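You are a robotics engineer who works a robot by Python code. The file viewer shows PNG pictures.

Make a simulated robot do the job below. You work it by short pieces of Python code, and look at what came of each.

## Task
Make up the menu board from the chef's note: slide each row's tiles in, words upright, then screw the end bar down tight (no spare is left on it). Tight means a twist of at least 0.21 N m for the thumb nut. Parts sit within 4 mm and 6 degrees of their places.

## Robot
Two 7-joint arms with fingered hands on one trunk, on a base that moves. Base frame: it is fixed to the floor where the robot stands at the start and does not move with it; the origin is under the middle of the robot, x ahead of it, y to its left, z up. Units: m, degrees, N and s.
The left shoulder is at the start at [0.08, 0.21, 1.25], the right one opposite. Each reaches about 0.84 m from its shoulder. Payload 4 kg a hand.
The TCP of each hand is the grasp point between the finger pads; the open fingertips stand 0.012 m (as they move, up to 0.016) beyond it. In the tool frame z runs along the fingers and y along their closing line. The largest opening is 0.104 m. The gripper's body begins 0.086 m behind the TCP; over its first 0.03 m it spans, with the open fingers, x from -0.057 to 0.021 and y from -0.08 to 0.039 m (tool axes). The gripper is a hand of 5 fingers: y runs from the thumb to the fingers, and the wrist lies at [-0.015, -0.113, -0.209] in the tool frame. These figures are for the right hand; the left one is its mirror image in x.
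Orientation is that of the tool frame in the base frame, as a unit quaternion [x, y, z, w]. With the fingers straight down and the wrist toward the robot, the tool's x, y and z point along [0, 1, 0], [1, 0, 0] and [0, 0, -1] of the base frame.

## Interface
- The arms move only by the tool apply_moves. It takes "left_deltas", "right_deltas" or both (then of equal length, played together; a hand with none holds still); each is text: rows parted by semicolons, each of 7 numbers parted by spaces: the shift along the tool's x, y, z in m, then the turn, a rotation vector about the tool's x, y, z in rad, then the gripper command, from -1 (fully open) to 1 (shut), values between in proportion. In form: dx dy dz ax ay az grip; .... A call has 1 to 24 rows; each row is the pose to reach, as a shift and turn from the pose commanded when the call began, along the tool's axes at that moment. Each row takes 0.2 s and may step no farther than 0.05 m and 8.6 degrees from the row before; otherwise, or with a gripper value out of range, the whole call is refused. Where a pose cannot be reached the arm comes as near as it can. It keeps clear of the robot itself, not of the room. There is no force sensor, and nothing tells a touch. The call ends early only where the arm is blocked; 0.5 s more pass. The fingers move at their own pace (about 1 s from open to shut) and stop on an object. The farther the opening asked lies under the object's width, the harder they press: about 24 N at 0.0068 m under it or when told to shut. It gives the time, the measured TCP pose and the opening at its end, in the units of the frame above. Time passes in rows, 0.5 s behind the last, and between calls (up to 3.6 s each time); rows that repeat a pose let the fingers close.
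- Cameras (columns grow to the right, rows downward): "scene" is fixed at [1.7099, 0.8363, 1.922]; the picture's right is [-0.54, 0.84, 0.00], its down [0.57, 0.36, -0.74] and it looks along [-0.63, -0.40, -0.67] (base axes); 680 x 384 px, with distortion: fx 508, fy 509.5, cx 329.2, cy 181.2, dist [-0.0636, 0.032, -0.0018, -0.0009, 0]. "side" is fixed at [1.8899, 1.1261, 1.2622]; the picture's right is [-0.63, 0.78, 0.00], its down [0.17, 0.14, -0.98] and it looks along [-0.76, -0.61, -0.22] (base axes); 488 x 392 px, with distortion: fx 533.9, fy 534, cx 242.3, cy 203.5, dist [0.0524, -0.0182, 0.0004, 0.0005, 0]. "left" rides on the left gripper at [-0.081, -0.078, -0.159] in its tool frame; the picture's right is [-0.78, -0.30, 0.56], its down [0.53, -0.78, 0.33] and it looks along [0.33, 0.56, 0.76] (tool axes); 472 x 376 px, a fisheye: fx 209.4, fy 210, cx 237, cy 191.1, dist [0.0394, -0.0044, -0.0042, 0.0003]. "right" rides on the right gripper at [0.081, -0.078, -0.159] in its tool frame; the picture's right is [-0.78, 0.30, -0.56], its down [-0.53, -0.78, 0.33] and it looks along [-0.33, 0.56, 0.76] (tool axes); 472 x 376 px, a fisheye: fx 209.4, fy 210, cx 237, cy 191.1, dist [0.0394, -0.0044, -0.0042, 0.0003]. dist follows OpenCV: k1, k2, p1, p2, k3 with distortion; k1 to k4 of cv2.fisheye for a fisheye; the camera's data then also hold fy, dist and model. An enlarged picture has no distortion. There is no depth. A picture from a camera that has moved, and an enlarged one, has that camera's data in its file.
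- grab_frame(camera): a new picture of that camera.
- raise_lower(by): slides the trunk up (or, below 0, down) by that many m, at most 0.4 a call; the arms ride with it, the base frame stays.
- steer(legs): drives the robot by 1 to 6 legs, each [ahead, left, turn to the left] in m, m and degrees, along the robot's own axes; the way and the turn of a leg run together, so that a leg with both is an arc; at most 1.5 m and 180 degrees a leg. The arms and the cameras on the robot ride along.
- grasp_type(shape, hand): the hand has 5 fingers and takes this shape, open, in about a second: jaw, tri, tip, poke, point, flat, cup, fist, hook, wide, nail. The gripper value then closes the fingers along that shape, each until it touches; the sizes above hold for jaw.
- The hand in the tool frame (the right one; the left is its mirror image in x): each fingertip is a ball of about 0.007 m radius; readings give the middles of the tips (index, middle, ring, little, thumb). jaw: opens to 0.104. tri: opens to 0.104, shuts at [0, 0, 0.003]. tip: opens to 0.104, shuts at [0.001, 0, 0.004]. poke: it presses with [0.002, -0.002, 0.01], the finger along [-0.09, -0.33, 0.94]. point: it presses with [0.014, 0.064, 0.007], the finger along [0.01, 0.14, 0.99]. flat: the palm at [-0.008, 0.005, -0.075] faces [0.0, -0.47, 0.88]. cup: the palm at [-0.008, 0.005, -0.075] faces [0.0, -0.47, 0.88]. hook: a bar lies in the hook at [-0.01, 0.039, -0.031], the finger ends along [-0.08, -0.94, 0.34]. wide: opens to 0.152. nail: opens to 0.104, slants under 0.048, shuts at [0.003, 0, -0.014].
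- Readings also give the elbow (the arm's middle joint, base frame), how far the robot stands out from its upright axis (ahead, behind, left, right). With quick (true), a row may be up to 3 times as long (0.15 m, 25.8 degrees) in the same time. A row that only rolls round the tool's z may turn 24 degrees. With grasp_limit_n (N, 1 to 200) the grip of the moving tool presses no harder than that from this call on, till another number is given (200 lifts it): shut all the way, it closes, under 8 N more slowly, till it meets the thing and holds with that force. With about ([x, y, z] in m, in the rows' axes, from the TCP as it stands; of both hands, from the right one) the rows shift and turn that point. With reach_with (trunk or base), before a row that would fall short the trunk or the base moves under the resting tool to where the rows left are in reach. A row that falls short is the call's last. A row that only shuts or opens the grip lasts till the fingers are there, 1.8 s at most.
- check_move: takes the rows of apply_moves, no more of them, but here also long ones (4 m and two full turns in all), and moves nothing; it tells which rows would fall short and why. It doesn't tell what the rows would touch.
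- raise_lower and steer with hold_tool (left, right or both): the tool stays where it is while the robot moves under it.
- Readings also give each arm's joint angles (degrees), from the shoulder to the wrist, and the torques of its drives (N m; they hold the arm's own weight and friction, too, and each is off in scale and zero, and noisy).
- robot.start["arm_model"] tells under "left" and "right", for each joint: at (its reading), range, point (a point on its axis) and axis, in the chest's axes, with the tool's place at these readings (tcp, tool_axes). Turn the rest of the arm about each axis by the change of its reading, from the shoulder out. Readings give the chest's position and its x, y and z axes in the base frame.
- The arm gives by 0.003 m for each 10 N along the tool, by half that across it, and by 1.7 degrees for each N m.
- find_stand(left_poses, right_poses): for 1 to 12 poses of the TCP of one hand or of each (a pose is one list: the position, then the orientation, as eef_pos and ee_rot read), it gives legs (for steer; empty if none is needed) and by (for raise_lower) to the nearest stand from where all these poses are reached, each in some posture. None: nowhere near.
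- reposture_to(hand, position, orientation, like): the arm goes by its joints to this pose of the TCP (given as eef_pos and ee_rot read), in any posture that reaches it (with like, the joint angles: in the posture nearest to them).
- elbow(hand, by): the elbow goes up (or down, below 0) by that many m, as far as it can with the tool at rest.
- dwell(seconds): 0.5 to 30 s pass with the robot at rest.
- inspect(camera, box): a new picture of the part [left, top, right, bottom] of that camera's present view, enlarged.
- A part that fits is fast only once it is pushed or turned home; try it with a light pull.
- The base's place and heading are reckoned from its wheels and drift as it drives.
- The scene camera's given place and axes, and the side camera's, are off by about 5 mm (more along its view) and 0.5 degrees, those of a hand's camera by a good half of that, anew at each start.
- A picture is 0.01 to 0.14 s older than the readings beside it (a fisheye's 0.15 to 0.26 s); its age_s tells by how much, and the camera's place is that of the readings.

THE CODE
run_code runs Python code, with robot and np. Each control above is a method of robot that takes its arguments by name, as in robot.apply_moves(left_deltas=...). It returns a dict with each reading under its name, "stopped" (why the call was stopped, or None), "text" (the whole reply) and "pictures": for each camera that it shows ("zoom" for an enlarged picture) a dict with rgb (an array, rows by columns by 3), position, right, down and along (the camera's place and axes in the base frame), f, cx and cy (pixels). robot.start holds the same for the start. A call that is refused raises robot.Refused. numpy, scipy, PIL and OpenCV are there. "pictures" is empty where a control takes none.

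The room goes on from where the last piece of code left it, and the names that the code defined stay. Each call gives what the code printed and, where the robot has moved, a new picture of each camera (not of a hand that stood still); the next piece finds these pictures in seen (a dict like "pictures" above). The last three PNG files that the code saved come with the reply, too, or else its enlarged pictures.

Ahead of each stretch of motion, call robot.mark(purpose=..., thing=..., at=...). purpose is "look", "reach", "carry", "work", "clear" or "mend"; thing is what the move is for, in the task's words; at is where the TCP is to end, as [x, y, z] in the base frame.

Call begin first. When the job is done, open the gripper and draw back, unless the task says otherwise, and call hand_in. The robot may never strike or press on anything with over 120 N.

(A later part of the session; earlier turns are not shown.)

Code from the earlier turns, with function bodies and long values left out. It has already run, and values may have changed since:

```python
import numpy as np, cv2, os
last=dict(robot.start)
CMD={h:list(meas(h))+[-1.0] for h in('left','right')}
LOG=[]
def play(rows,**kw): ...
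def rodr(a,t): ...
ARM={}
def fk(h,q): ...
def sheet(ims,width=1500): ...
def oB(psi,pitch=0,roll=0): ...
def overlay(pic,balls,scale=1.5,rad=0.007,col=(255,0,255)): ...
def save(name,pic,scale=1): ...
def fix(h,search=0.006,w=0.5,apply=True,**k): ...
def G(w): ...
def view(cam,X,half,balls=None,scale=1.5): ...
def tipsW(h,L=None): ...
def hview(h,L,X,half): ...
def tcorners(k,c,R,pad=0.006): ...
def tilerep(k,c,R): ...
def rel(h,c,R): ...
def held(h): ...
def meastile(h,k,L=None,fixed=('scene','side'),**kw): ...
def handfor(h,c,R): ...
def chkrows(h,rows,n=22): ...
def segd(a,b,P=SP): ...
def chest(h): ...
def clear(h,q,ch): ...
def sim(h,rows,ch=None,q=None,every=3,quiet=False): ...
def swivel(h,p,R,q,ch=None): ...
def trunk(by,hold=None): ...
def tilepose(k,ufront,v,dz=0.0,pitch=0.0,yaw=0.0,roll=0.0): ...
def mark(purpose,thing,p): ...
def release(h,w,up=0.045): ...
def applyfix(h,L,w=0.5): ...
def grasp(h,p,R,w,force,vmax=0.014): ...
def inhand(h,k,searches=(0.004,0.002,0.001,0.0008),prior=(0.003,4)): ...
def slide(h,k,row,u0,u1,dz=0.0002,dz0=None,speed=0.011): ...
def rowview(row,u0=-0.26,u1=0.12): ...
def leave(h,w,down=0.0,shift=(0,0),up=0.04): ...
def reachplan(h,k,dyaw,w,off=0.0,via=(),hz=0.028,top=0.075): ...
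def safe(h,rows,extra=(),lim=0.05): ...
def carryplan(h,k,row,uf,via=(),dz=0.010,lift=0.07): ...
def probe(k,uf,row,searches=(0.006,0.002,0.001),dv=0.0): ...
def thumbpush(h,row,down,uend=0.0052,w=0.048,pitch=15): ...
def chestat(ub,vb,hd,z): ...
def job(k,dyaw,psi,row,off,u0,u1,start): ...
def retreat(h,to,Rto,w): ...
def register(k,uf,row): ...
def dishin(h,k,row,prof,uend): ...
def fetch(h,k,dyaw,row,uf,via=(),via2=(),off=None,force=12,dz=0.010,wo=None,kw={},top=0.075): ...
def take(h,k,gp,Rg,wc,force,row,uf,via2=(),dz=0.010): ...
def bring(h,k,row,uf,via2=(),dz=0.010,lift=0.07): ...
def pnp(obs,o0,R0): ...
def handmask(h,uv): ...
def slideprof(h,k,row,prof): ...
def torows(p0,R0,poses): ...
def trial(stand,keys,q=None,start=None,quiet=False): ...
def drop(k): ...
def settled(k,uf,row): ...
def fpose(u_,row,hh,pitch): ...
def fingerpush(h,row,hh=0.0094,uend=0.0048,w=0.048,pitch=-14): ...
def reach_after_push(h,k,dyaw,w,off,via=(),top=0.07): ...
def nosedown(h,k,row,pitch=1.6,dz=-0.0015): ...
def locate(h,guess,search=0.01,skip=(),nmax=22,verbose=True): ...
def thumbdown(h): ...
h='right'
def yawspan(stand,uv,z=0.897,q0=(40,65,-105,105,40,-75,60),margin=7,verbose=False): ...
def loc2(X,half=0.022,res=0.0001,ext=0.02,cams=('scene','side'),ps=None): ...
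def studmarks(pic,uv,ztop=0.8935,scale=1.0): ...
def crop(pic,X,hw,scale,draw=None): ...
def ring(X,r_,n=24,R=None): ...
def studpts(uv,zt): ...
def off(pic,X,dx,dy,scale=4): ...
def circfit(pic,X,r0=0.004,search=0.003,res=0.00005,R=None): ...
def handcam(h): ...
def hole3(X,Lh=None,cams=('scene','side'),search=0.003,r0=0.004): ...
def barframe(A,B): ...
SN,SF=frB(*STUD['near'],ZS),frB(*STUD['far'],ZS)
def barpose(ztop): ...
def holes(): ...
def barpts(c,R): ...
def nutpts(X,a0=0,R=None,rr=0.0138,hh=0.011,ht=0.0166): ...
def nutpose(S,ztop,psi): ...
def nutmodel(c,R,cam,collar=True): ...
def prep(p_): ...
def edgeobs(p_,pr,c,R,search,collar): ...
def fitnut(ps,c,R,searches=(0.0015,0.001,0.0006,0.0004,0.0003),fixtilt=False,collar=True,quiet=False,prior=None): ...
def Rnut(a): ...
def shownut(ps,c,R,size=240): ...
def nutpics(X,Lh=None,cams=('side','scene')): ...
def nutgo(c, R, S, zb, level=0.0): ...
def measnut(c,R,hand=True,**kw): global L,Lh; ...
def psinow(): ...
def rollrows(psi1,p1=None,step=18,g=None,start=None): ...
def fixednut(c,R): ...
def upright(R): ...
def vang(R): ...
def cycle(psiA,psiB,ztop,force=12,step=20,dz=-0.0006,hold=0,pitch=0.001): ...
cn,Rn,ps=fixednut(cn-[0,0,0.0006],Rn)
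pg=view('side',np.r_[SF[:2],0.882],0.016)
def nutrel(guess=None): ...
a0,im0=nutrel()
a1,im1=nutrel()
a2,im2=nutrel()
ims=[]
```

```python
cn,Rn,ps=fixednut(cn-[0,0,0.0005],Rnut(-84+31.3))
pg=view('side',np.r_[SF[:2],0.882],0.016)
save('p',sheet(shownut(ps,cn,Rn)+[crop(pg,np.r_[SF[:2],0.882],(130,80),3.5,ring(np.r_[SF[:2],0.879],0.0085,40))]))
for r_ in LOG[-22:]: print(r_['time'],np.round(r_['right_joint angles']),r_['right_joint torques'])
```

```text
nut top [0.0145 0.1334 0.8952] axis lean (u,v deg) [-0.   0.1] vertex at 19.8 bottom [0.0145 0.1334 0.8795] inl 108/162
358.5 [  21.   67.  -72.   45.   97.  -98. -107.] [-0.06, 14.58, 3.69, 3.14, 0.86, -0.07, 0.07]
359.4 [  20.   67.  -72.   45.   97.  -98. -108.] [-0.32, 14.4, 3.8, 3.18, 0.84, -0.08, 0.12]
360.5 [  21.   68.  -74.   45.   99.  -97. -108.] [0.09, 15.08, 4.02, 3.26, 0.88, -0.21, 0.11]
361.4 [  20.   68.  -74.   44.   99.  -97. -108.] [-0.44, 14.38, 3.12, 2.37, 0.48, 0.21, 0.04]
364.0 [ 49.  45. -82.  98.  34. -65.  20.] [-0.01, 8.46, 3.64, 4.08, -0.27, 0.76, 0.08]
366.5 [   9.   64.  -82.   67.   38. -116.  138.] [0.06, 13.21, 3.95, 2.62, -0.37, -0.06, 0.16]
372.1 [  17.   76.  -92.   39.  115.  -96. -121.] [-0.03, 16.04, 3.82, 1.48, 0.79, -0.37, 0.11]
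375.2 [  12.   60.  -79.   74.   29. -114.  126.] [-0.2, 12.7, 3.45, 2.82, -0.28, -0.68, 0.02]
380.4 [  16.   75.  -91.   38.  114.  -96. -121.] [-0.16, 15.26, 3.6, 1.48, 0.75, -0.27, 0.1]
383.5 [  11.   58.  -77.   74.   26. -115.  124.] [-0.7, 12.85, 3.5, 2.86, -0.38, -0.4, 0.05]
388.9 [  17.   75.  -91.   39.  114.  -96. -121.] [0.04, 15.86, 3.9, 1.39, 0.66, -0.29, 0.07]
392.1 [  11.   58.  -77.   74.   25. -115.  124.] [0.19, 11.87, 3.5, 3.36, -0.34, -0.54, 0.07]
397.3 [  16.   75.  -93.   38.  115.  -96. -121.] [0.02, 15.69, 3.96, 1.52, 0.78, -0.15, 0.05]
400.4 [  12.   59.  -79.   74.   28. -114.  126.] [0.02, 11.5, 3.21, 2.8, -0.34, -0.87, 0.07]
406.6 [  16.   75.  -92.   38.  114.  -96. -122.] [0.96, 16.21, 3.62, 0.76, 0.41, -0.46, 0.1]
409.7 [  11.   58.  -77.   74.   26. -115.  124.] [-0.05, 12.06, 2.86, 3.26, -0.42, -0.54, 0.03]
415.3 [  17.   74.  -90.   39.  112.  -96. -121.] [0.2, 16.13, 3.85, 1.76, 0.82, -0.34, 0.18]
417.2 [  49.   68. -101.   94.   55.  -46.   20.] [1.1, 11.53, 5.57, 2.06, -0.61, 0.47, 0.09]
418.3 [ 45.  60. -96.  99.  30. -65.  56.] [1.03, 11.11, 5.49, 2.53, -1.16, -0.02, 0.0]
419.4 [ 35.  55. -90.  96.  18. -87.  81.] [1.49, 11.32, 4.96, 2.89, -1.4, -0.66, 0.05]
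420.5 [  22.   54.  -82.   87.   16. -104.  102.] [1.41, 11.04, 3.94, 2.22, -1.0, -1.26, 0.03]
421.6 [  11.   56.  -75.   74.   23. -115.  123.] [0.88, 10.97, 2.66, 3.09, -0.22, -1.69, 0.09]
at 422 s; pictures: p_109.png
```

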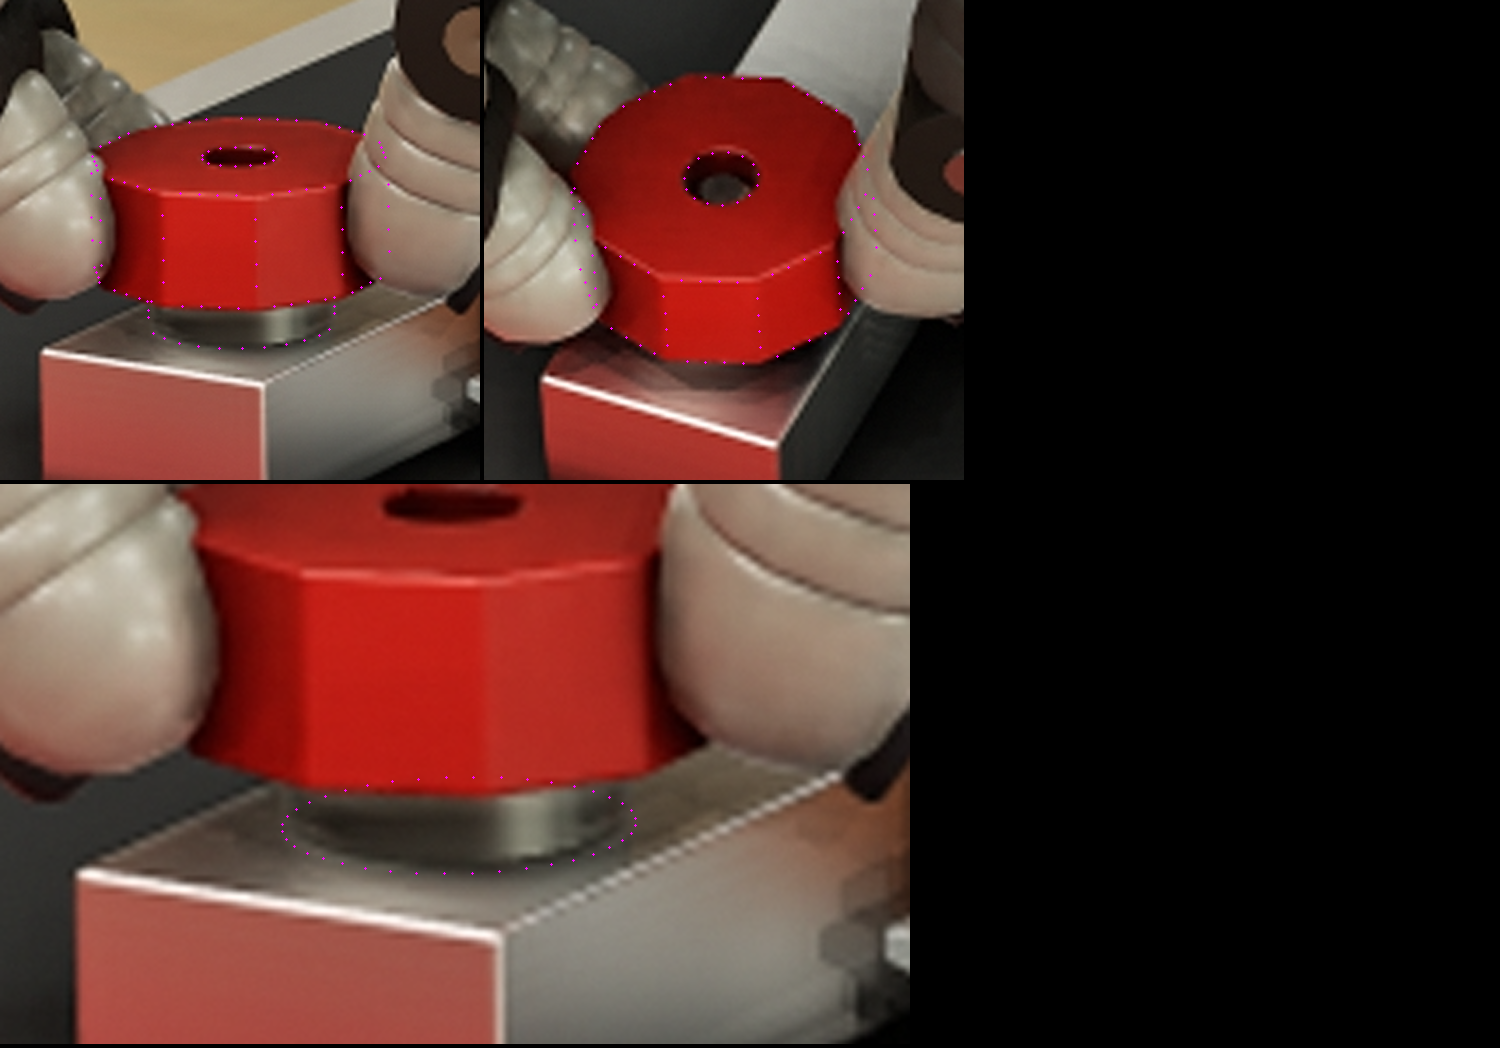

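```python
def links(q):
    a=ARM['right']; R=np.eye(3); t=np.zeros(3); out=[]
    for i in range(7):
        ax,pt=R@a['ax'][i],R@a['pt'][i]+t
        Ri=rodr(a['ax'][i],np.radians(q[i]-a['q0'][i])); t=R@(a['pt'][i]-Ri@a['pt'][i])+t; R=R@Ri; out.append((ax,pt,R.copy()))
    return out
def greg(q,i):
    Lk=links(q); ax,pt,_=Lk[i]; gz=np.array([0,0,9.81]); row=[1.0]
    for j in range(i,7):
        row.append(ax@np.cross(Lk[j][1]-pt,gz)); row+=[ax@np.cross(Lk[j][2][:,c_],gz)*0.1 for c_ in range(3)]
    return np.array(row)
D=[];seen_=set()
for r_ in LOG:
    if 'right_joint torques' in r_ and r_['time']<358 and r_['time'] not in seen_: seen_.add(r_['time']); D.append((np.array(r_['right_joint angles']),np.array(r_['right_joint torques'])))
print(len(D)); GM=[];SG=[]
for i in range(7):
    X=np.array([greg(q,i) for q,_ in D]); y=np.array([t_[i] for _,t_ in D]); w=np.ones(len(y))
    for it in range(8):
        b=np.linalg.solve((X.T*w)@X+1e-3*np.eye(X.shape[1]),(X.T*w)@y); e=y-X@b; s=1.48*np.median(np.abs(e)); w=1/(1+(e/(2*s))**2)
    GM.append(b); SG.append(s)
SG=np.array(SG); print('residual sd',SG)
def wrench(r_,verbose=True):
    q=np.array(r_['right_joint angles']); e=np.array(r_['right_joint torques'])-[greg(q,i)@GM[i] for i in range(7)]
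    p,R,axs,pts=fk('right',q); Jm=np.c_[np.cross(axs,p-pts)@R,axs@R]   # wrench the hand exerts, tool axes
    Wi=np.diag(1/SG**2); Pr=np.diag(1/np.array([10,10,10,0.08,0.08,1.0])**2); C=np.linalg.inv(Jm.T@Wi@Jm+Pr); w=C@Jm.T@Wi@e
    if verbose: print('t %.1f'%r_['time'],'F',w[:3].round(1),'Mxy',w[3:5].round(2),'Mz %.2f +- %.2f'%(w[5],np.sqrt(C[5,5])),'resid',e.round(2))
    return w
for r_ in LOG[-24:]: wrench(r_)
```

```text
132
residual sd [0.3264 0.4804 0.2083 0.2419 0.0747 0.0816 0.0361]
t 352.6 F [-0.  -0.4 -0.7] Mxy [-0. -0.] Mz -0.02 +- 0.06 resid [ 0.05 -0.28  0.03  0.24  0.01 -0.   -0.02]
t 357.5 F [-0.1 -0.2 -0.2] Mxy [-0.02 -0.02] Mz 0.01 +- 0.06 resid [ 0.23 -0.02  0.11 -0.04  0.01  0.03 -0.01]
t 358.5 F [-0.  -0.1  0.8] Mxy [-0.02 -0.02] Mz -0.00 +- 0.06 resid [ 0.18 -0.45 -0.14 -0.1  -0.06  0.06 -0.03]
t 359.4 F [-0.1  0.1  0.8] Mxy [0.01 0.  ] Mz 0.04 +- 0.06 resid [-0.08 -0.62  0.01 -0.07 -0.08  0.06  0.02]
t 360.5 F [ 0.3 -0.3 -0.7] Mxy [ 0.01 -0.01] Mz 0.01 +- 0.06 resid [ 0.33  0.05  0.19  0.17 -0.04 -0.07  0.02]
t 361.4 F [-0.8 -0.7  3.4] Mxy [0.   0.02] Mz -0.00 +- 0.06 resid [-0.2  -0.65 -0.66 -0.74 -0.44  0.36 -0.06]
t 364.0 F [-0.4  0.7  3.3] Mxy [-0.02 -0.02] Mz 0.03 +- 0.06 resid [ 0.24 -0.9  -0.73 -0.94 -0.12 -0.25 -0.02]
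t 366.5 F [ 1.4 -0.4  2.2] Mxy [ 0.04 -0.02] Mz 0.07 +- 0.06 resid [ 0.23 -0.29 -0.   -0.3   0.06  0.45  0.06]
t 372.1 F [ 0.1 -0.5 -1.3] Mxy [0.02 0.01] Mz -0.00 +- 0.06 resid [ 0.2   0.49  0.35  0.04 -0.05 -0.05  0.02]
t 375.2 F [-1.5  0.5  1.1] Mxy [-0.02 -0.02] Mz -0.01 +- 0.06 resid [-0.03 -0.05 -0.55 -0.48  0.25 -0.31 -0.08]
t 380.4 F [-0.  -0.3  0.2] Mxy [0. 0.] Mz 0.01 +- 0.06 resid [ 0.07 -0.29  0.14 -0.08 -0.09  0.05  0.01]
t 383.5 F [-0.3  0.   1.3] Mxy [-0.04 -0.03] Mz -0.01 +- 0.06 resid [-0.53  0.13 -0.42 -0.56  0.16 -0.05 -0.04]
t 388.9 F [-0.  -1.1 -1. ] Mxy [0.01 0.01] Mz -0.03 +- 0.06 resid [ 0.27  0.32  0.41 -0.16 -0.18  0.03 -0.02]
t 392.1 F [-1.2  0.3  1.2] Mxy [0.   0.02] Mz 0.01 +- 0.06 resid [ 0.36 -0.83 -0.38 -0.11  0.21 -0.19 -0.03]
t 397.3 F [-0.7 -0.8 -0.6] Mxy [ 0.01 -0.01] Mz -0.02 +- 0.06 resid [ 0.25  0.14  0.52  0.08 -0.06  0.17 -0.04]
t 400.4 F [-2.1  1.   1.7] Mxy [-0.06  0.02] Mz 0.04 +- 0.06 resid [ 0.19 -1.25 -0.76 -0.55  0.2  -0.51 -0.03]
t 406.6 F [ 1.2 -2.3 -1.6] Mxy [-0.02 -0.02] Mz -0.01 +- 0.06 resid [ 1.19  0.67  0.22 -0.76 -0.43 -0.13  0.01]
t 409.7 F [-1.2  0.7  2. ] Mxy [-0.08  0.05] Mz -0.08 +- 0.06 resid [ 0.12 -0.63 -1.03 -0.2   0.12 -0.18 -0.06]
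t 415.3 F [ 0.2 -0.6 -1.5] Mxy [0.02 0.01] Mz 0.08 +- 0.06 resid [ 0.43  0.63  0.39  0.1  -0.02 -0.02  0.09]
t 417.2 F [-2.6 -1.1  0.6] Mxy [-0.01 -0.04] Mz 0.15 +- 0.07 resid [ 1.36  0.63 -0.2  -1.08 -0.51 -0.54 -0.01]
t 418.3 F [-3.5  0.5 -0.2] Mxy [-0.01 -0.04] Mz 0.05 +- 0.06 resid [ 1.28  0.86  0.32 -1.21 -0.64 -0.69 -0.1 ]
t 419.4 F [-4.1  1.3 -1.5] Mxy [-0.03 -0.02] Mz 0.10 +- 0.06 resid [ 1.71  1.02  0.41 -0.99 -0.66 -0.97 -0.05]
t 420.5 F [-4.3  2.7  0.5] Mxy [-0.02 -0.03] Mz 0.10 +- 0.06 resid [ 1.61 -0.17 -0.16 -1.57 -0.28 -1.24 -0.07]
t 421.6 F [-5.5  1.9  0.7] Mxy [-0.08  0.06] Mz 0.15 +- 0.06 resid [ 1.05 -1.69 -1.14 -0.52  0.34 -1.37 -0.01]
at 422 s; pictures: none, as the robot has not moved
```

```python
r=cycle(82,None,cn[2],force=30)
a1,im=nutrel(); wrench(r); ims=[im]; lag=0; ap=a1
for psi in (60,40,20,0):
    r=play({h:rollrows(psi,CMD[h][0]-[0,0,0.00005],step=11)})
    a,im=nutrel(); ims.append(im); w=wrench(r); lag+=(a-ap+8)%36-8; ap=a; print('   lag',round(lag,1),'nut turned',round(82-psi-lag,1))
    if r['stopped'] or w[5]>0.36 or lag>28: break
save('p',sheet(ims))
```

```text
right t 426.4 pos [0.8975 0.1973 0.8926] err mm [ 1.6 -6.3 -2. ] rot err [ 0.23  0.12 -0.73] open 0.0188 q [38.6, 69.6, -91.4, 67.4, 107.3, -66.1, -72.4] 
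  psi 82.0 nut-in-hand angle 9.6 (inl 62) pos in tool [ 0.2  0.3 -1.3] tq [0.01, 13.03, 5.21, 2.79, 0.78, 0.41, 0.07] tips [[0.0088, 0.0155, 0.004], [-0.0092, 0.0163, 0.0036]] [0.0011, -0.0179, 0.003]
t 426.4 F [ 0.1 -0.2  0.2] Mxy [-0.01 -0.02] Mz -0.01 +- 0.06 resid [ 0.29  0.09 -0.18  0.14 -0.03 -0.01 -0.02]
right t 427.5 pos [0.8959 0.1982 0.8938] err mm [ 0.  -5.4 -0.7] rot err [ 0.6   0.13 -0.25] open 0.018 q [45.7, 70.0, -96.7, 79.4, 97.8, -51.0, -45.8] 
  psi 60.0 nut-in-hand angle 28.6 (inl 63) pos in tool [-1.5  0.2 -1.6] tq [0.67, 12.51, 6.19, 1.4, -0.01, 1.52, 0.04] tips [[0.0103, 0.0144, 0.0033], [-0.0085, 0.0166, 0.0041]] [-0.0045, -0.0166, 0.0014]
t 427.5 F [-3.8  0.8  1.6] Mxy [-0.02 -0.01] Mz 0.12 +- 0.06 resid [ 0.95  0.65  0.4  -1.34 -0.56  0.74 -0.06]
   lag 18.9 nut turned 3.1
right t 428.6 pos [0.8967 0.1993 0.8926] err mm [ 0.8 -4.3 -1.9] rot err [0.4  0.1  0.05] open 0.0175 q [48.1, 73.6, -103.5, 88.6, 80.3, -39.7, -10.4] 
  psi 40.0 nut-in-hand angle 30.9 (inl 66) pos in tool [-0.6 -0.4 -1.7] tq [0.66, 12.51, 6.27, 1.05, -0.27, 1.52, 0.22] tips [[0.0103, 0.0144, 0.0033], [-0.0085, 0.0166, 0.0041]] [-0.004, -0.0167, 0.002]
t 428.6 F [-3.   2.   1.5] Mxy [-0.02 -0.01] Mz 0.28 +- 0.07 resid [ 0.93  1.02  0.35 -1.44 -0.46  0.49  0.12]
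   lag 21.2 nut turned 20.8
right t 429.7 pos [0.8997 0.2042 0.8921] err mm [ 3.8  0.6 -2.3] rot err [ 0.97 -0.15  0.03] open 0.0153 q [48.2, 70.6, -103.8, 95.6, 51.5, -44.2, 29.9] 
  psi 20.0 nut-in-hand angle 26.2 (inl 5) pos in tool [-7.5  3.5  9.2] tq [5.09, 13.57, 5.05, -0.03, -1.23, -1.39, -0.2] tips [[0.007, 0.0093, 0.0018], [-0.0082, 0.0132, 0.0028]] [0.0125, 0.0022, -0.0039]
t 429.7 F [-9.1 -8.6 -2.8] Mxy [-0.02 -0.03] Mz 0.14 +- 0.06 resid [ 5.35  2.58 -0.74 -2.95 -1.06 -2.34 -0.3 ]
   lag 16.6 nut turned 45.4
right t 430.8 pos [0.9003 0.2046 0.8951] err mm [4.4 1.  0.7] rot err [ 0.85 -0.41 -0.33] open 0.0134 q [44.8, 64.6, -99.9, 98.9, 32.9, -60.4, 56.6] 
  psi -0.0 nut-in-hand angle 25.7 (inl 7) pos in tool [  8.3  -6.  -15. ] tq [4.55, 12.12, 2.8, 0.08, -0.78, -2.98, -0.46] tips [[0.0079, 0.0109, 0.0027], [-0.0091, 0.0162, 0.0052]] [0.0106, -0.003, -0.0015]
t 430.8 F [-12.5  -9.    0.9] Mxy [ 0.01 -0.07] Mz 0.05 +- 0.06 resid [ 4.8   1.58 -2.59 -3.32 -0.28 -3.65 -0.56]
   lag 16.1 nut turned 65.9
at 431 s; pictures: scene, right, side, p_110.png
```

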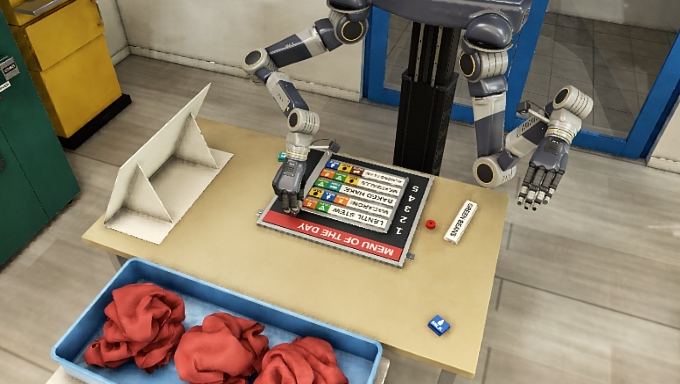

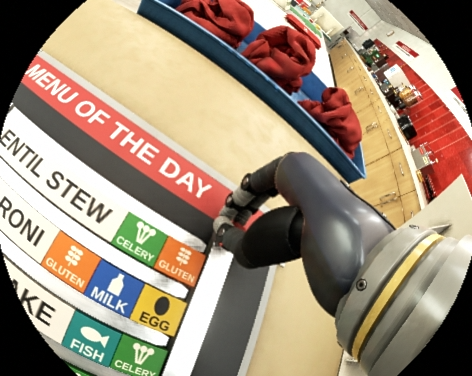

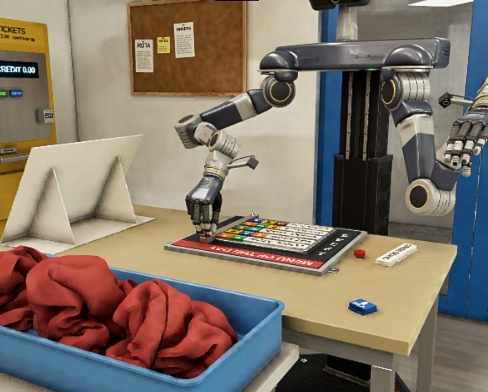

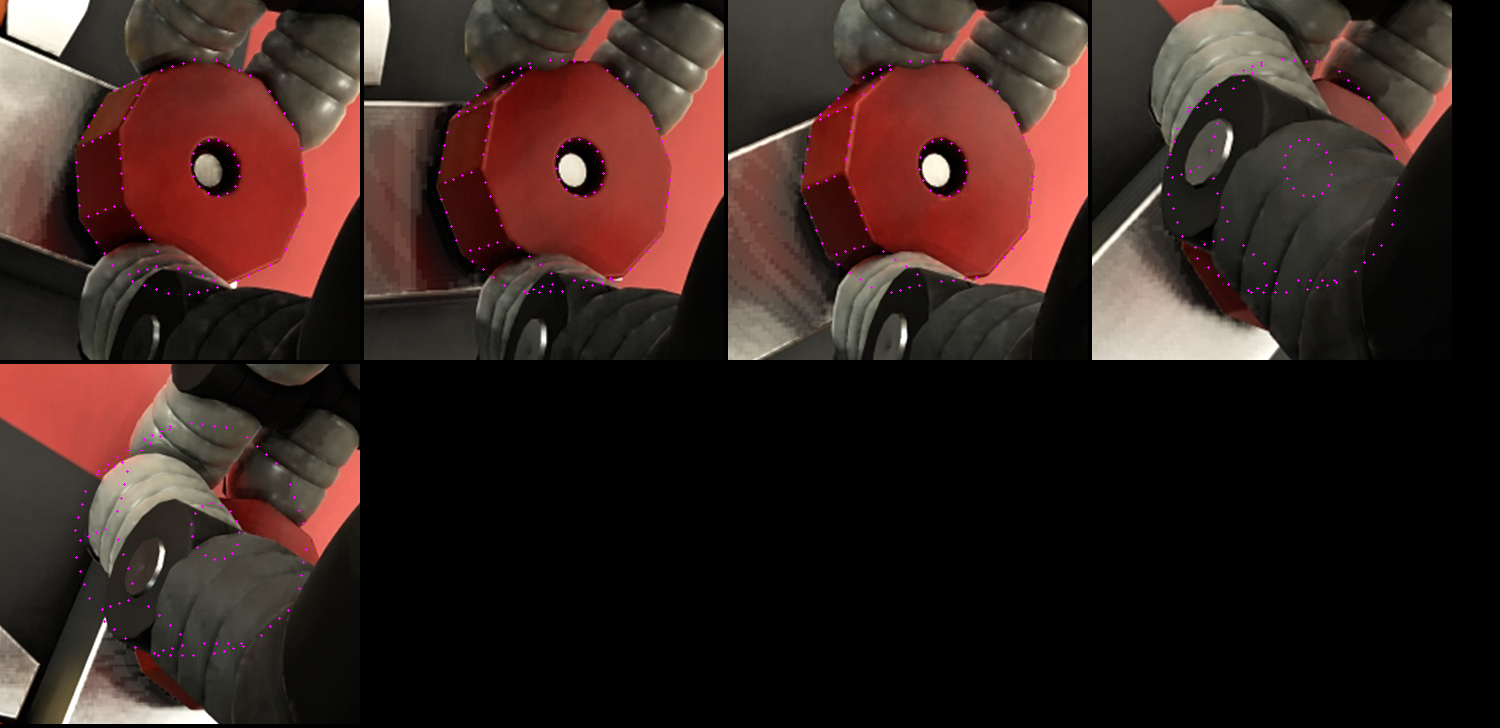

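```python
X=np.r_[SF[:2],0.892]
save('p',sheet([overlay(view('side',X,0.035),tipsW(h)),overlay(view('scene',X,0.05),tipsW(h),1.1)]))
print(last['text'])
```

```text
time: 430.8
left_eef_pos: [0.7409, 0.7673, 1.0969]
left_ee_rot: [0.698, 0.695, 0.12, 0.124]
left_opening: 0.1039
left_shape: jaw
left_fingertips: [[-0.0057, 0.058, 0.0026], [0.0113, 0.059, 0.004], [0.0289, 0.0592, -0.0006], [0.0434, 0.0568, -0.0189], [0.0, -0.0592, 0.0012]]
left_joint angles: [55.2, 33.3, 16.4, 119.1, 50.0, -115.7, -33.5]
left_joint torques: [-0.07, 9.1, 0.0, 2.53, 0.69, 1.01, 0.05]
left_elbow: [0.5522, 0.6491, 0.9864]
right_eef_pos: [0.9003, 0.2046, 0.8951]
right_ee_rot: [0.64, 0.769, 0.008, -0.002]
right_opening: 0.0134
right_shape: tri
right_fingertips: [[0.0079, 0.0109, 0.0027], [-0.0091, 0.0162, 0.0052], [-0.0251, -0.0062, -0.0622], [-0.0359, -0.0065, -0.0674], [0.0106, -0.003, -0.0015]]
right_joint angles: [44.8, 64.6, -99.9, 98.9, 32.9, -60.4, 56.6]
right_joint torques: [4.55, 12.12, 2.8, 0.08, -0.78, -2.98, -0.46]
right_elbow: [0.6392, -0.0969, 1.1201]
right joints allow a turn about the tool's z of: [140.0, -190.0]
trunk travel left (down, up): [-0.621, 0.219]
robot x, y, heading: [0.385, 0.3193, -0.1]
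stands out: [0.574, 0.27, 0.514, 0.482]
chest position: [0.3854, 0.3225, 1.2471]
chest axes: [[1.0, -0.0041, -0.003], [0.0041, 1.0, -0.0028], [0.003, 0.0028, 1.0]]
at 431 s; pictures: p_111.png
```

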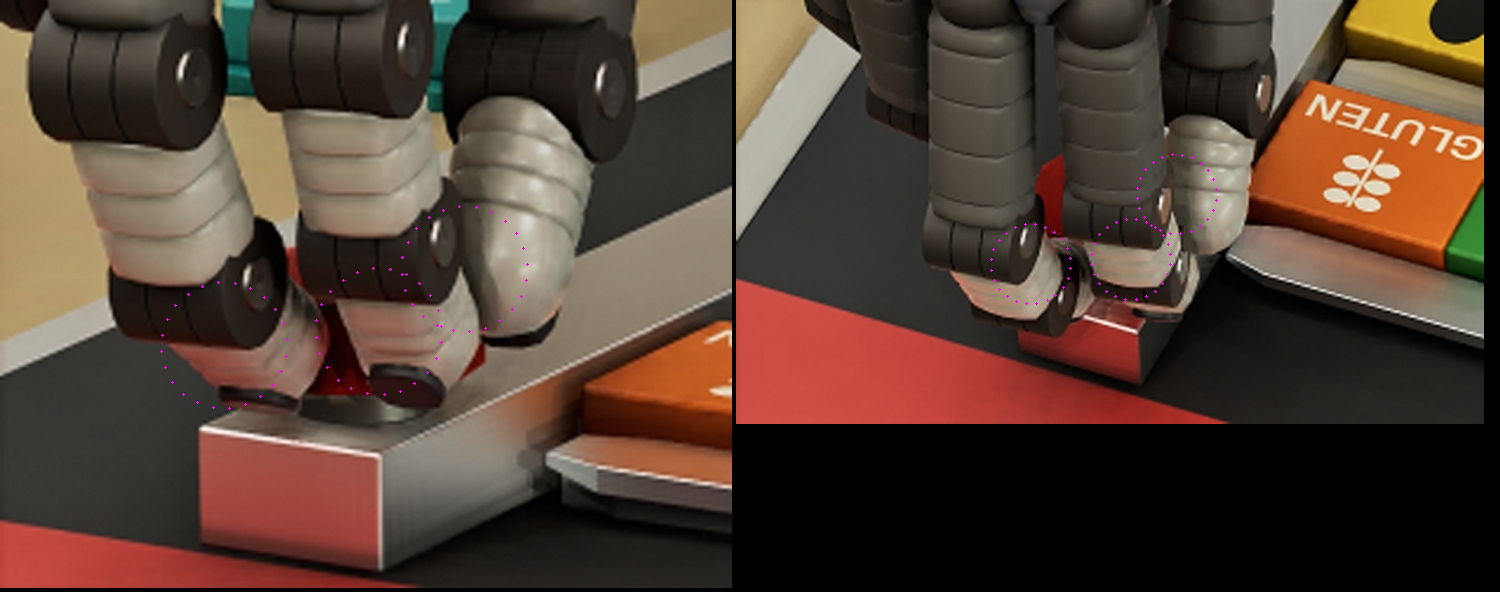

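```python
mark('mend','first thumb nut',CMD[h][0])
p,R,g=CMD[h]
r=play({h:[(p,R,G(0.044))]}); wrench(r)
L=fix(h,apply=False); ps=nutpics(np.r_[SF[:2],0.895],L); best=None
for a in(0,9,18,27):
    f=fitnut(ps,np.r_[SF[:2],0.8949],Rnut(a),fixtilt=True,quiet=True)
    if best is None or f[2]>best[2]: best=f
cn,Rn,_=fitnut(ps,best[0],best[1],searches=(0.0004,0.0003),fixtilt=True)
print(r['right_fingertips'])
save('p',sheet(shownut(ps,cn,Rn)))
```

```text
right t 432.0 pos [0.898  0.1973 0.8914] err mm [ 2.1 -6.3 -3. ] rot err [ 0.09 -0.07 -0.57] open 0.044 q [45.2, 64.5, -100.2, 98.8, 33.0, -60.9, 56.1] 
t 432.0 F [-0.1 -0.5 -0.1] Mxy [ 0.01 -0.02] Mz -0.02 +- 0.06 resid [-0.29 -0.12 -0.05  0.03  0.04 -0.1  -0.03]
right n 7 rms 0.14 worst LENTIL_r 0.22 sd mm [0.61 0.65 0.41]
 TCP(B) [0.0152 0.1323 0.894 ] minus cmd (u,v,z mm) [ 0.7 -0.4 -0.4] rot [-0.1  -0.12 -0.33]
 nut top [0.0153 0.1332 0.8951] axis lean (u,v deg) [0. 0.] vertex at 27.3 bottom [0.0153 0.1332 0.8794] inl 135/200
[[0.0086, 0.0291, 0.0031], [-0.0094, 0.029, 0.0037], [-0.0247, -0.0075, -0.0558], [-0.0362, -0.0086, -0.0622], [-0.001, -0.0314, 0.003]]
at 432 s; pictures: scene, right, side, p_112.png
```

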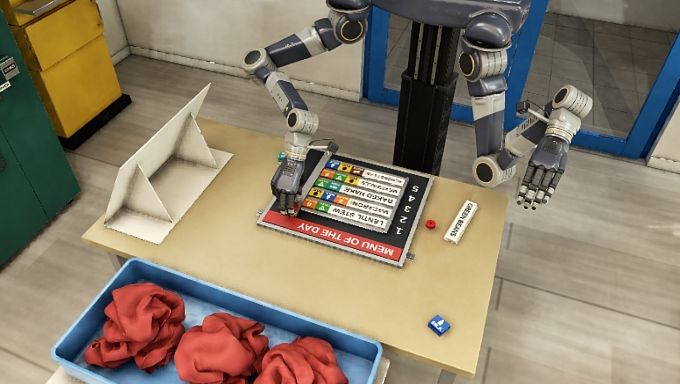

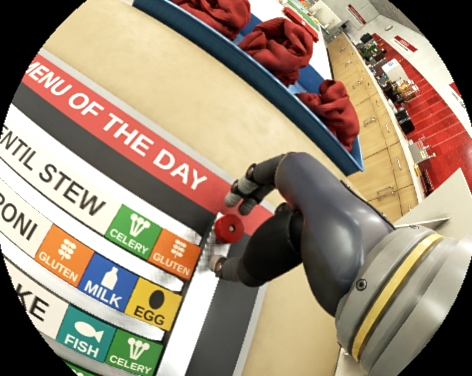

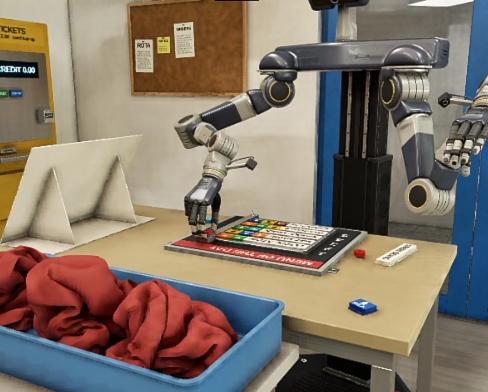

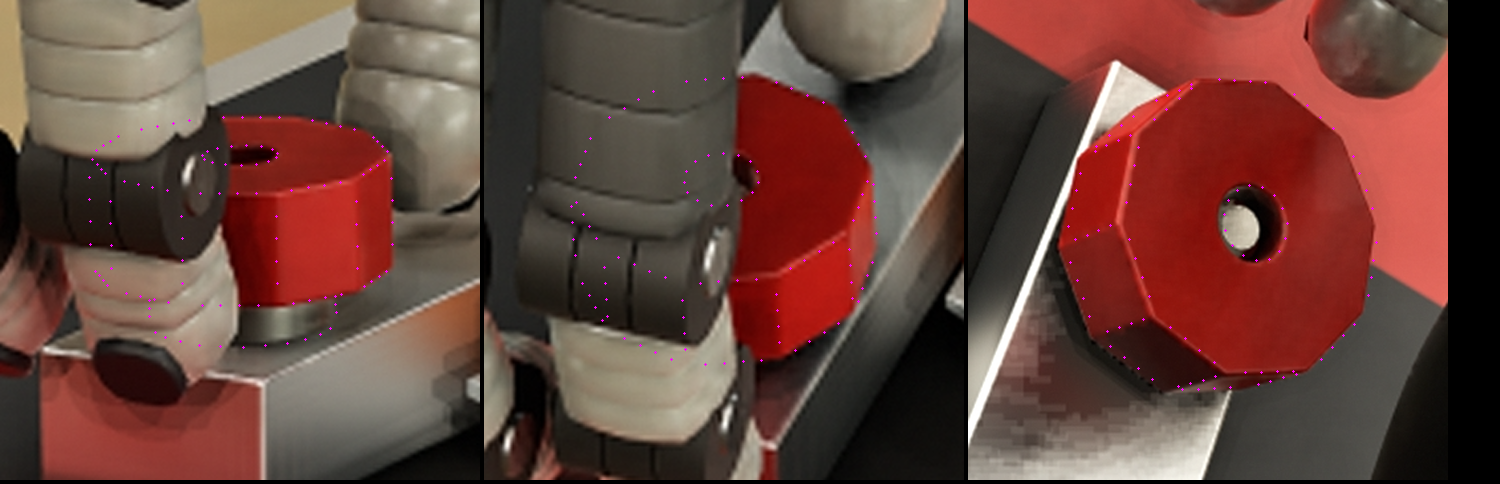

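```python
Q=np.array([r_['left_joint torques'] for r_ in LOG[-30:] if 'left_joint torques' in r_]); print(Q.std(0).round(3),Q.mean(0).round(2))
for i in range(3):
    g_=robot.grab_frame(camera='side'); print([k_ for k_ in g_.keys()][:30] if i==0 else '',g_.get('right_joint torques'),g_.get('time'))
c_=robot.check_move(right_deltas='0 0 0 0 0 0 0'); print(c_.keys())
# friction: J7 residual against the direction of its last move, in free air
res=[]
for r0,r1 in zip(LOG[:-1],LOG[1:]):
    if 'right_joint angles' in r0 and 'right_joint angles' in r1 and r1['time']<358:
        dq=np.array(r1['right_joint angles'])-r0['right_joint angles']; q=np.array(r1['right_joint angles'])
        res.append((dq,np.array(r1['right_joint torques'])-[greg(q,i)@GM[i] for i in range(7)]))
for j in range(7): print(j,[round(float(np.mean([e[j] for d_,e in res if d_[j]*sg>1])),3) for sg in(1,-1)])
```

```text
[0.161 0.272 0.134 0.125 0.033 0.051 0.02 ] [0.24 9.56 0.13 2.32 0.69 1.01 0.05]
['stopped', 'text', 'taken', 'pictures'] None None
 None None
 None None
dict_keys(['stopped', 'text', 'every row is in reach', 'right fingertips at the last pose, as now bent (base frame)', 'pictures'])
0 [-0.062, 0.015]
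1 [0.055, -0.032]
2 [-0.043, -0.062]
3 [-0.034, 0.024]
4 [0.005, 0.011]
5 [0.01, -0.005]
6 [-0.004, 0.001]
at 432 s; pictures: scene, side
```

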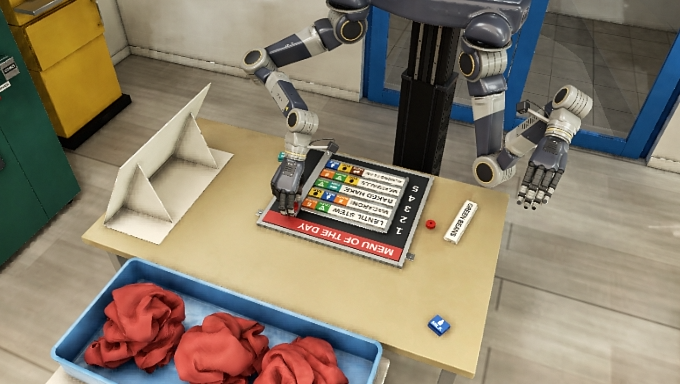

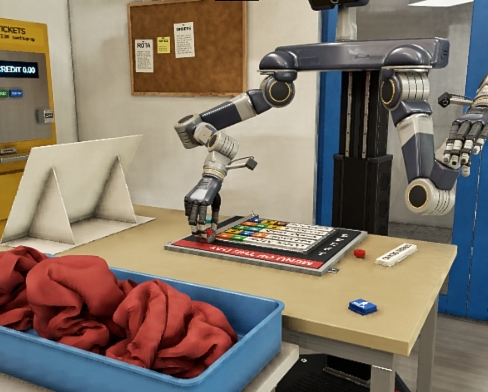

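```python
mark('work','tighten the first thumb nut',CMD[h][0])
r=cycle(99,None,0.8951,force=30,dz=-0.0026)
a1,im=nutrel(); wrench(r); ims=[im]; lag=0; ap=a1; psi0=99
def tstep(psi,step=8):
    global lag,ap,r
    p,R,g=CMD[h]; ps_=psinow(); n=int(np.ceil(abs(psi-ps_)/step))
    r=play({h:[(p,oB(ps_+(psi-ps_)*(i+1)/n),g) for i in range(n)]})
    a,im=nutrel(); ims.append(im); w=wrench(r); lag+=(a-ap+10)%36-10; ap=a; print('   lag',round(lag,1),'nut turned',round(psi0-psi-lag,1)); return w
for psi in (85,77):
    w=tstep(psi)
    if r['stopped'] or w[5]>0.4 or r['right_fingertips'][4][2]<0.0003: break
save('p',sheet(ims+[view('side',np.r_[SF[:2],0.892],0.03)['rgb']]))
```

```text
right t 435.4 pos [0.8992 0.1976 0.8908] err mm [ 3.3 -6.  -1.7] rot err [ 0.09  0.13 -0.34] open 0.0176 q [31.3, 72.5, -92.5, 57.0, 114.4, -76.2, -90.9] 
  psi 99.0 nut-in-hand angle 1.3 (inl 71) pos in tool [ 0.8 -0.8 -4.4] tq [0.24, 14.6, 5.3, 2.04, 0.81, 0.24, 0.1] tips [[0.01, 0.0148, 0.0036], [-0.009, 0.0164, 0.0041]] [0.0003, -0.0186, 0.0027]
t 435.4 F [-0.4 -0.9 -1.2] Mxy [ 0.02 -0.01] Mz 0.03 +- 0.06 resid [ 0.5   0.61  0.42 -0.08 -0.1   0.11  0.01]
right t 436.3 pos [0.8973 0.1974 0.8906] err mm [ 1.4 -6.2 -1.9] rot err [ 0.22  0.13 -0.06] open 0.0174 q [37.3, 71.2, -93.2, 65.4, 110.7, -67.0, -76.7] 
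  psi 85.0 nut-in-hand angle 13.2 (inl 68) pos in tool [-0.1 -0.4 -4. ] tq [0.29, 14.27, 6.11, 2.31, 0.76, 1.02, 0.05] tips [[0.0101, 0.0143, 0.004], [-0.0078, 0.0164, 0.0042]] [-0.004, -0.0181, 0.004]
t 436.3 F [-2.4 -0.  -0.9] Mxy [ 0.   -0.03] Mz 0.07 +- 0.06 resid [ 0.56  1.09  0.79 -0.09 -0.07  0.67 -0.04]
   lag 12.0 nut turned 2.0
right t 437.0 pos [0.8973 0.1981 0.8902] err mm [ 1.4 -5.5 -2.3] rot err [ 0.34 -0.12 -0.2 ] open 0.0159 q [40.3, 71.1, -95.1, 69.9, 108.8, -60.8, -68.4] 
  psi 77.0 nut-in-hand angle 21.6 (inl 64) pos in tool [-0.8 -0.9 -4.4] tq [-0.42, 13.92, 6.56, 1.57, 0.75, 1.2, 0.19] tips [[0.0103, 0.0137, 0.0036], [-0.0089, 0.0156, 0.0036]] [-0.0034, -0.0182, 0.0018]
t 437.0 F [-2.7  0.5 -0.8] Mxy [0.01 0.03] Mz 0.20 +- 0.06 resid [-0.14  1.19  1.04 -0.89 -0.01  0.72  0.1 ]
   lag 20.4 nut turned 1.6
at 437 s; pictures: scene, right, side, p_113.png
```

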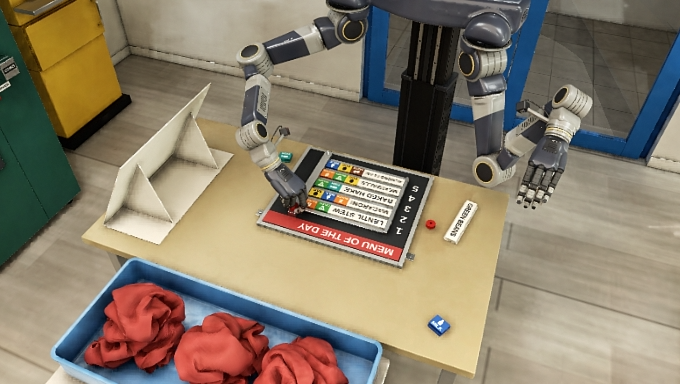

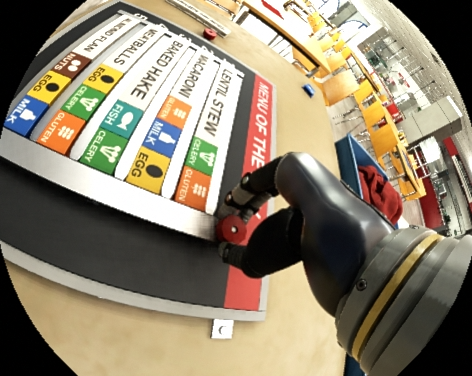

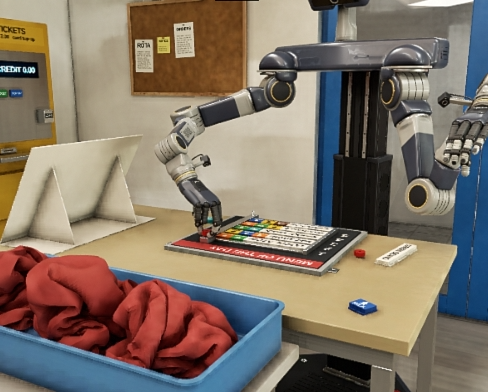

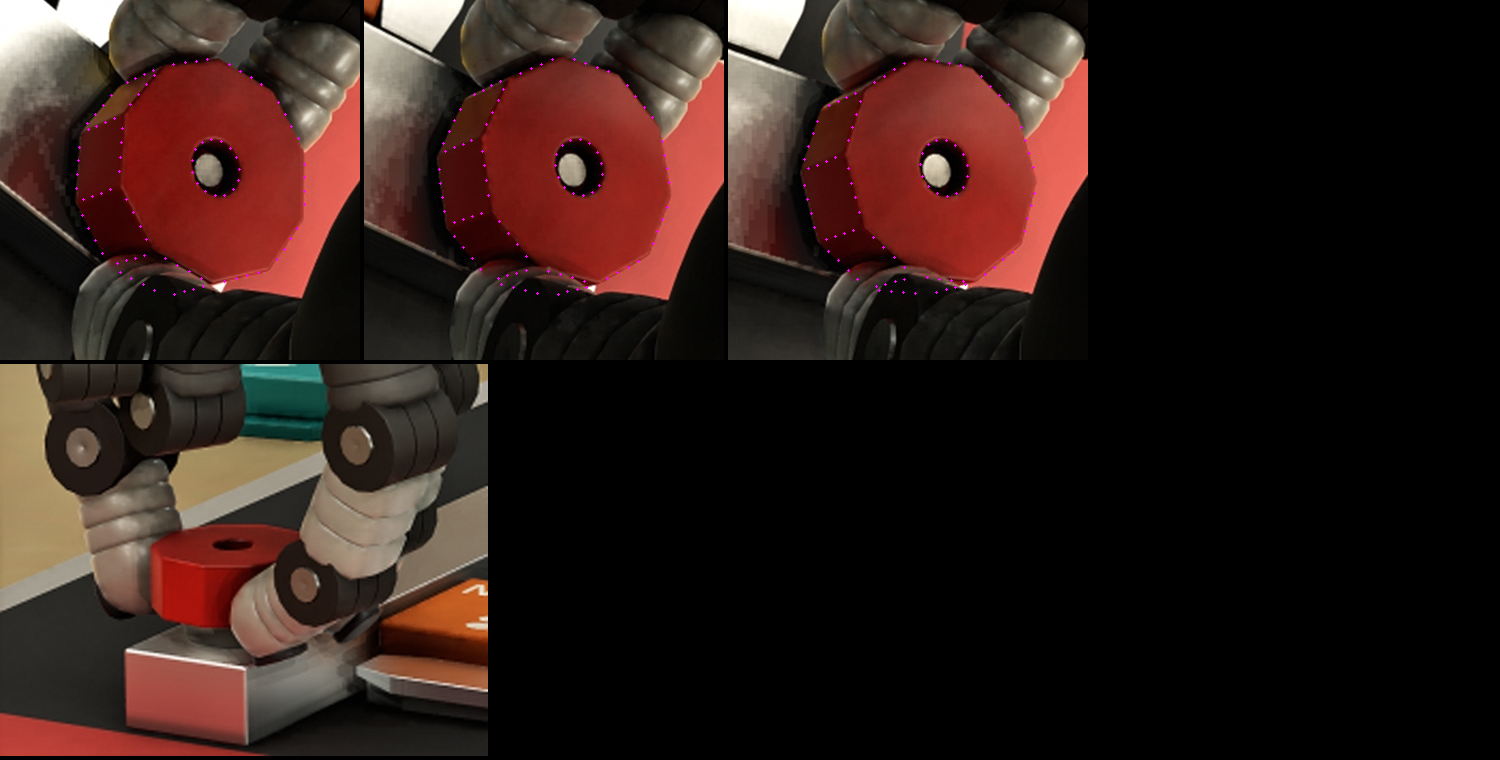

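```python
ims=[]
for psi in (71,65):
    w=tstep(psi)
    if r['stopped'] or w[5]>0.4 or r['right_fingertips'][4][2]<0.0003: break
save('p',sheet(ims+[view('side',np.r_[SF[:2],0.892],0.03)['rgb']]))
```

```text
right t 437.7 pos [0.897  0.1983 0.8903] err mm [ 1.1 -5.3 -2.2] rot err [0.37 0.32 0.06] open 0.0166 q [42.0, 71.1, -96.1, 73.0, 106.3, -57.1, -61.2] 
  psi 71.0 nut-in-hand angle 26.0 (inl 68) pos in tool [-1.4 -0.7 -3.8] tq [0.6, 13.74, 7.24, 1.14, 0.43, 1.72, 0.12] tips [[0.0103, 0.0137, 0.0036], [-0.0077, 0.0172, 0.0044]] [-0.0024, -0.0179, 0.0026]
t 437.7 F [-4.5  0.3 -1.2] Mxy [-0.03  0.01] Mz 0.22 +- 0.06 resid [ 0.88  1.3   1.62 -1.36 -0.26  1.15  0.03]
   lag 24.8 nut turned 3.2
right t 438.4 pos [0.8947 0.198  0.8907] err mm [-1.2 -5.6 -1.8] rot err [0.14 0.21 0.2 ] open 0.0163 q [43.7, 72.3, -98.8, 76.6, 104.4, -51.9, -53.7] 
  psi 65.0 nut-in-hand angle 29.2 (inl 21) pos in tool [ 1.2 -2.3 -4.5] tq [1.69, 14.27, 7.38, 0.48, -0.19, 1.94, 0.01] tips [[0.0094, 0.0126, 0.0039], [-0.0077, 0.0172, 0.0044]] [0.0055, -0.0174, 0.0028]
t 438.4 F [-6.  -0.7 -1.1] Mxy [-0.01 -0.03] Mz 0.18 +- 0.06 resid [ 1.97  2.08  1.65 -1.92 -0.79  1.27 -0.08]
   lag 27.9 nut turned 6.1
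at 438 s; pictures: scene, right, side, p_114.png
```

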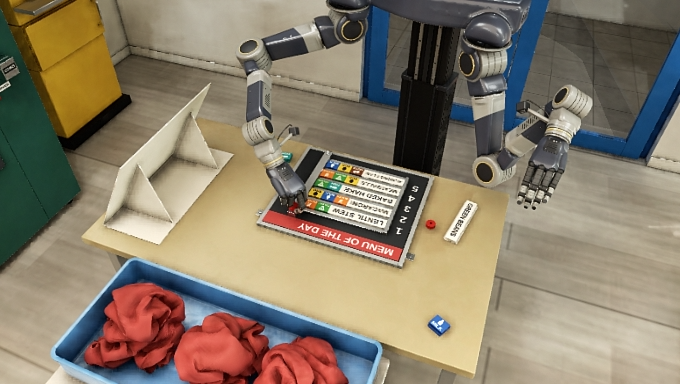

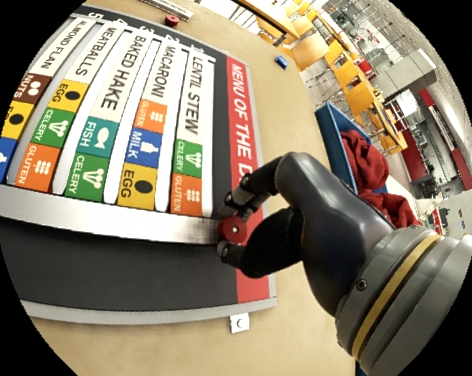

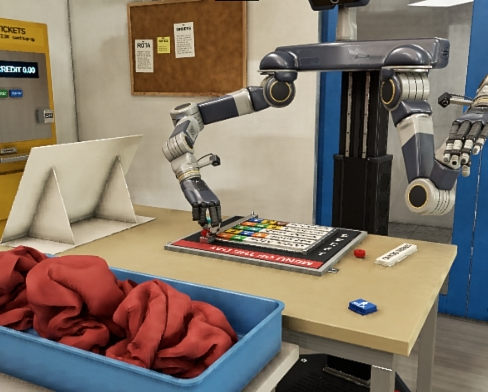

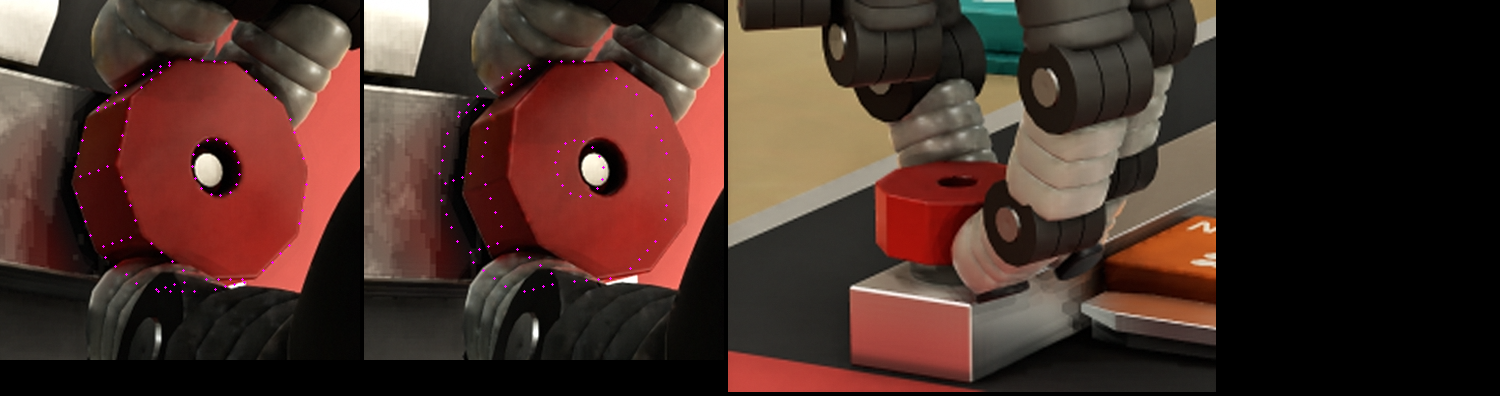

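```python
p,R,g=CMD[h]
r=play({h:[(p+[0,0,0.0005],R,G(0.042))]}); wrench(r)
def nutabs(S,z=0.8951):
    global L
    L=fix(h,apply=False); ps=nutpics(np.r_[S[:2],z],L); best=None
    for a in(0,9,18,27):
        f=fitnut(ps,np.r_[S[:2],z],Rnut(a),fixtilt=True,quiet=True)
        if best is None or f[2]>best[2]: best=f
    c,R,_=fitnut(ps,best[0],best[1],searches=(0.0004,0.0003),fixtilt=True); save('p',sheet(shownut(ps,c,R))); return c,R
cn,Rn=nutabs(SF); print(r['right_fingertips'])
```

```text
right t 440.4 pos [0.8994 0.1975 0.8907] err mm [ 3.5 -6.1 -2.3] rot err [ 0.    0.   -0.39] open 0.042 q [43.6, 72.4, -98.7, 76.5, 104.1, -51.5, -53.0] 
t 440.4 F [0.1 0.  0.4] Mxy [ 0.   -0.02] Mz 0.07 +- 0.06 resid [ 0.12  0.39 -0.25  0.1  -0.02  0.04  0.05]
right n 20 rms 0.15 worst OFTHE 0.31 sd mm [0.26 0.16 0.28]
 TCP(B) [0.0146 0.1331 0.8921] minus cmd (u,v,z mm) [ 0.1  0.3 -0.9] rot [ 0.08 -0.03  0.02]
 nut top [0.0146 0.1333 0.8948] axis lean (u,v deg) [0.  0.1] vertex at 26.5 bottom [0.0146 0.1333 0.8791] inl 94/199
[[0.0093, 0.028, 0.0054], [-0.0073, 0.0284, 0.0041], [-0.0237, -0.0072, -0.0558], [-0.0363, -0.0087, -0.0615], [-0.0002, -0.0286, 0.0031]]
at 440 s; pictures: scene, right, side, p_115.png
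```

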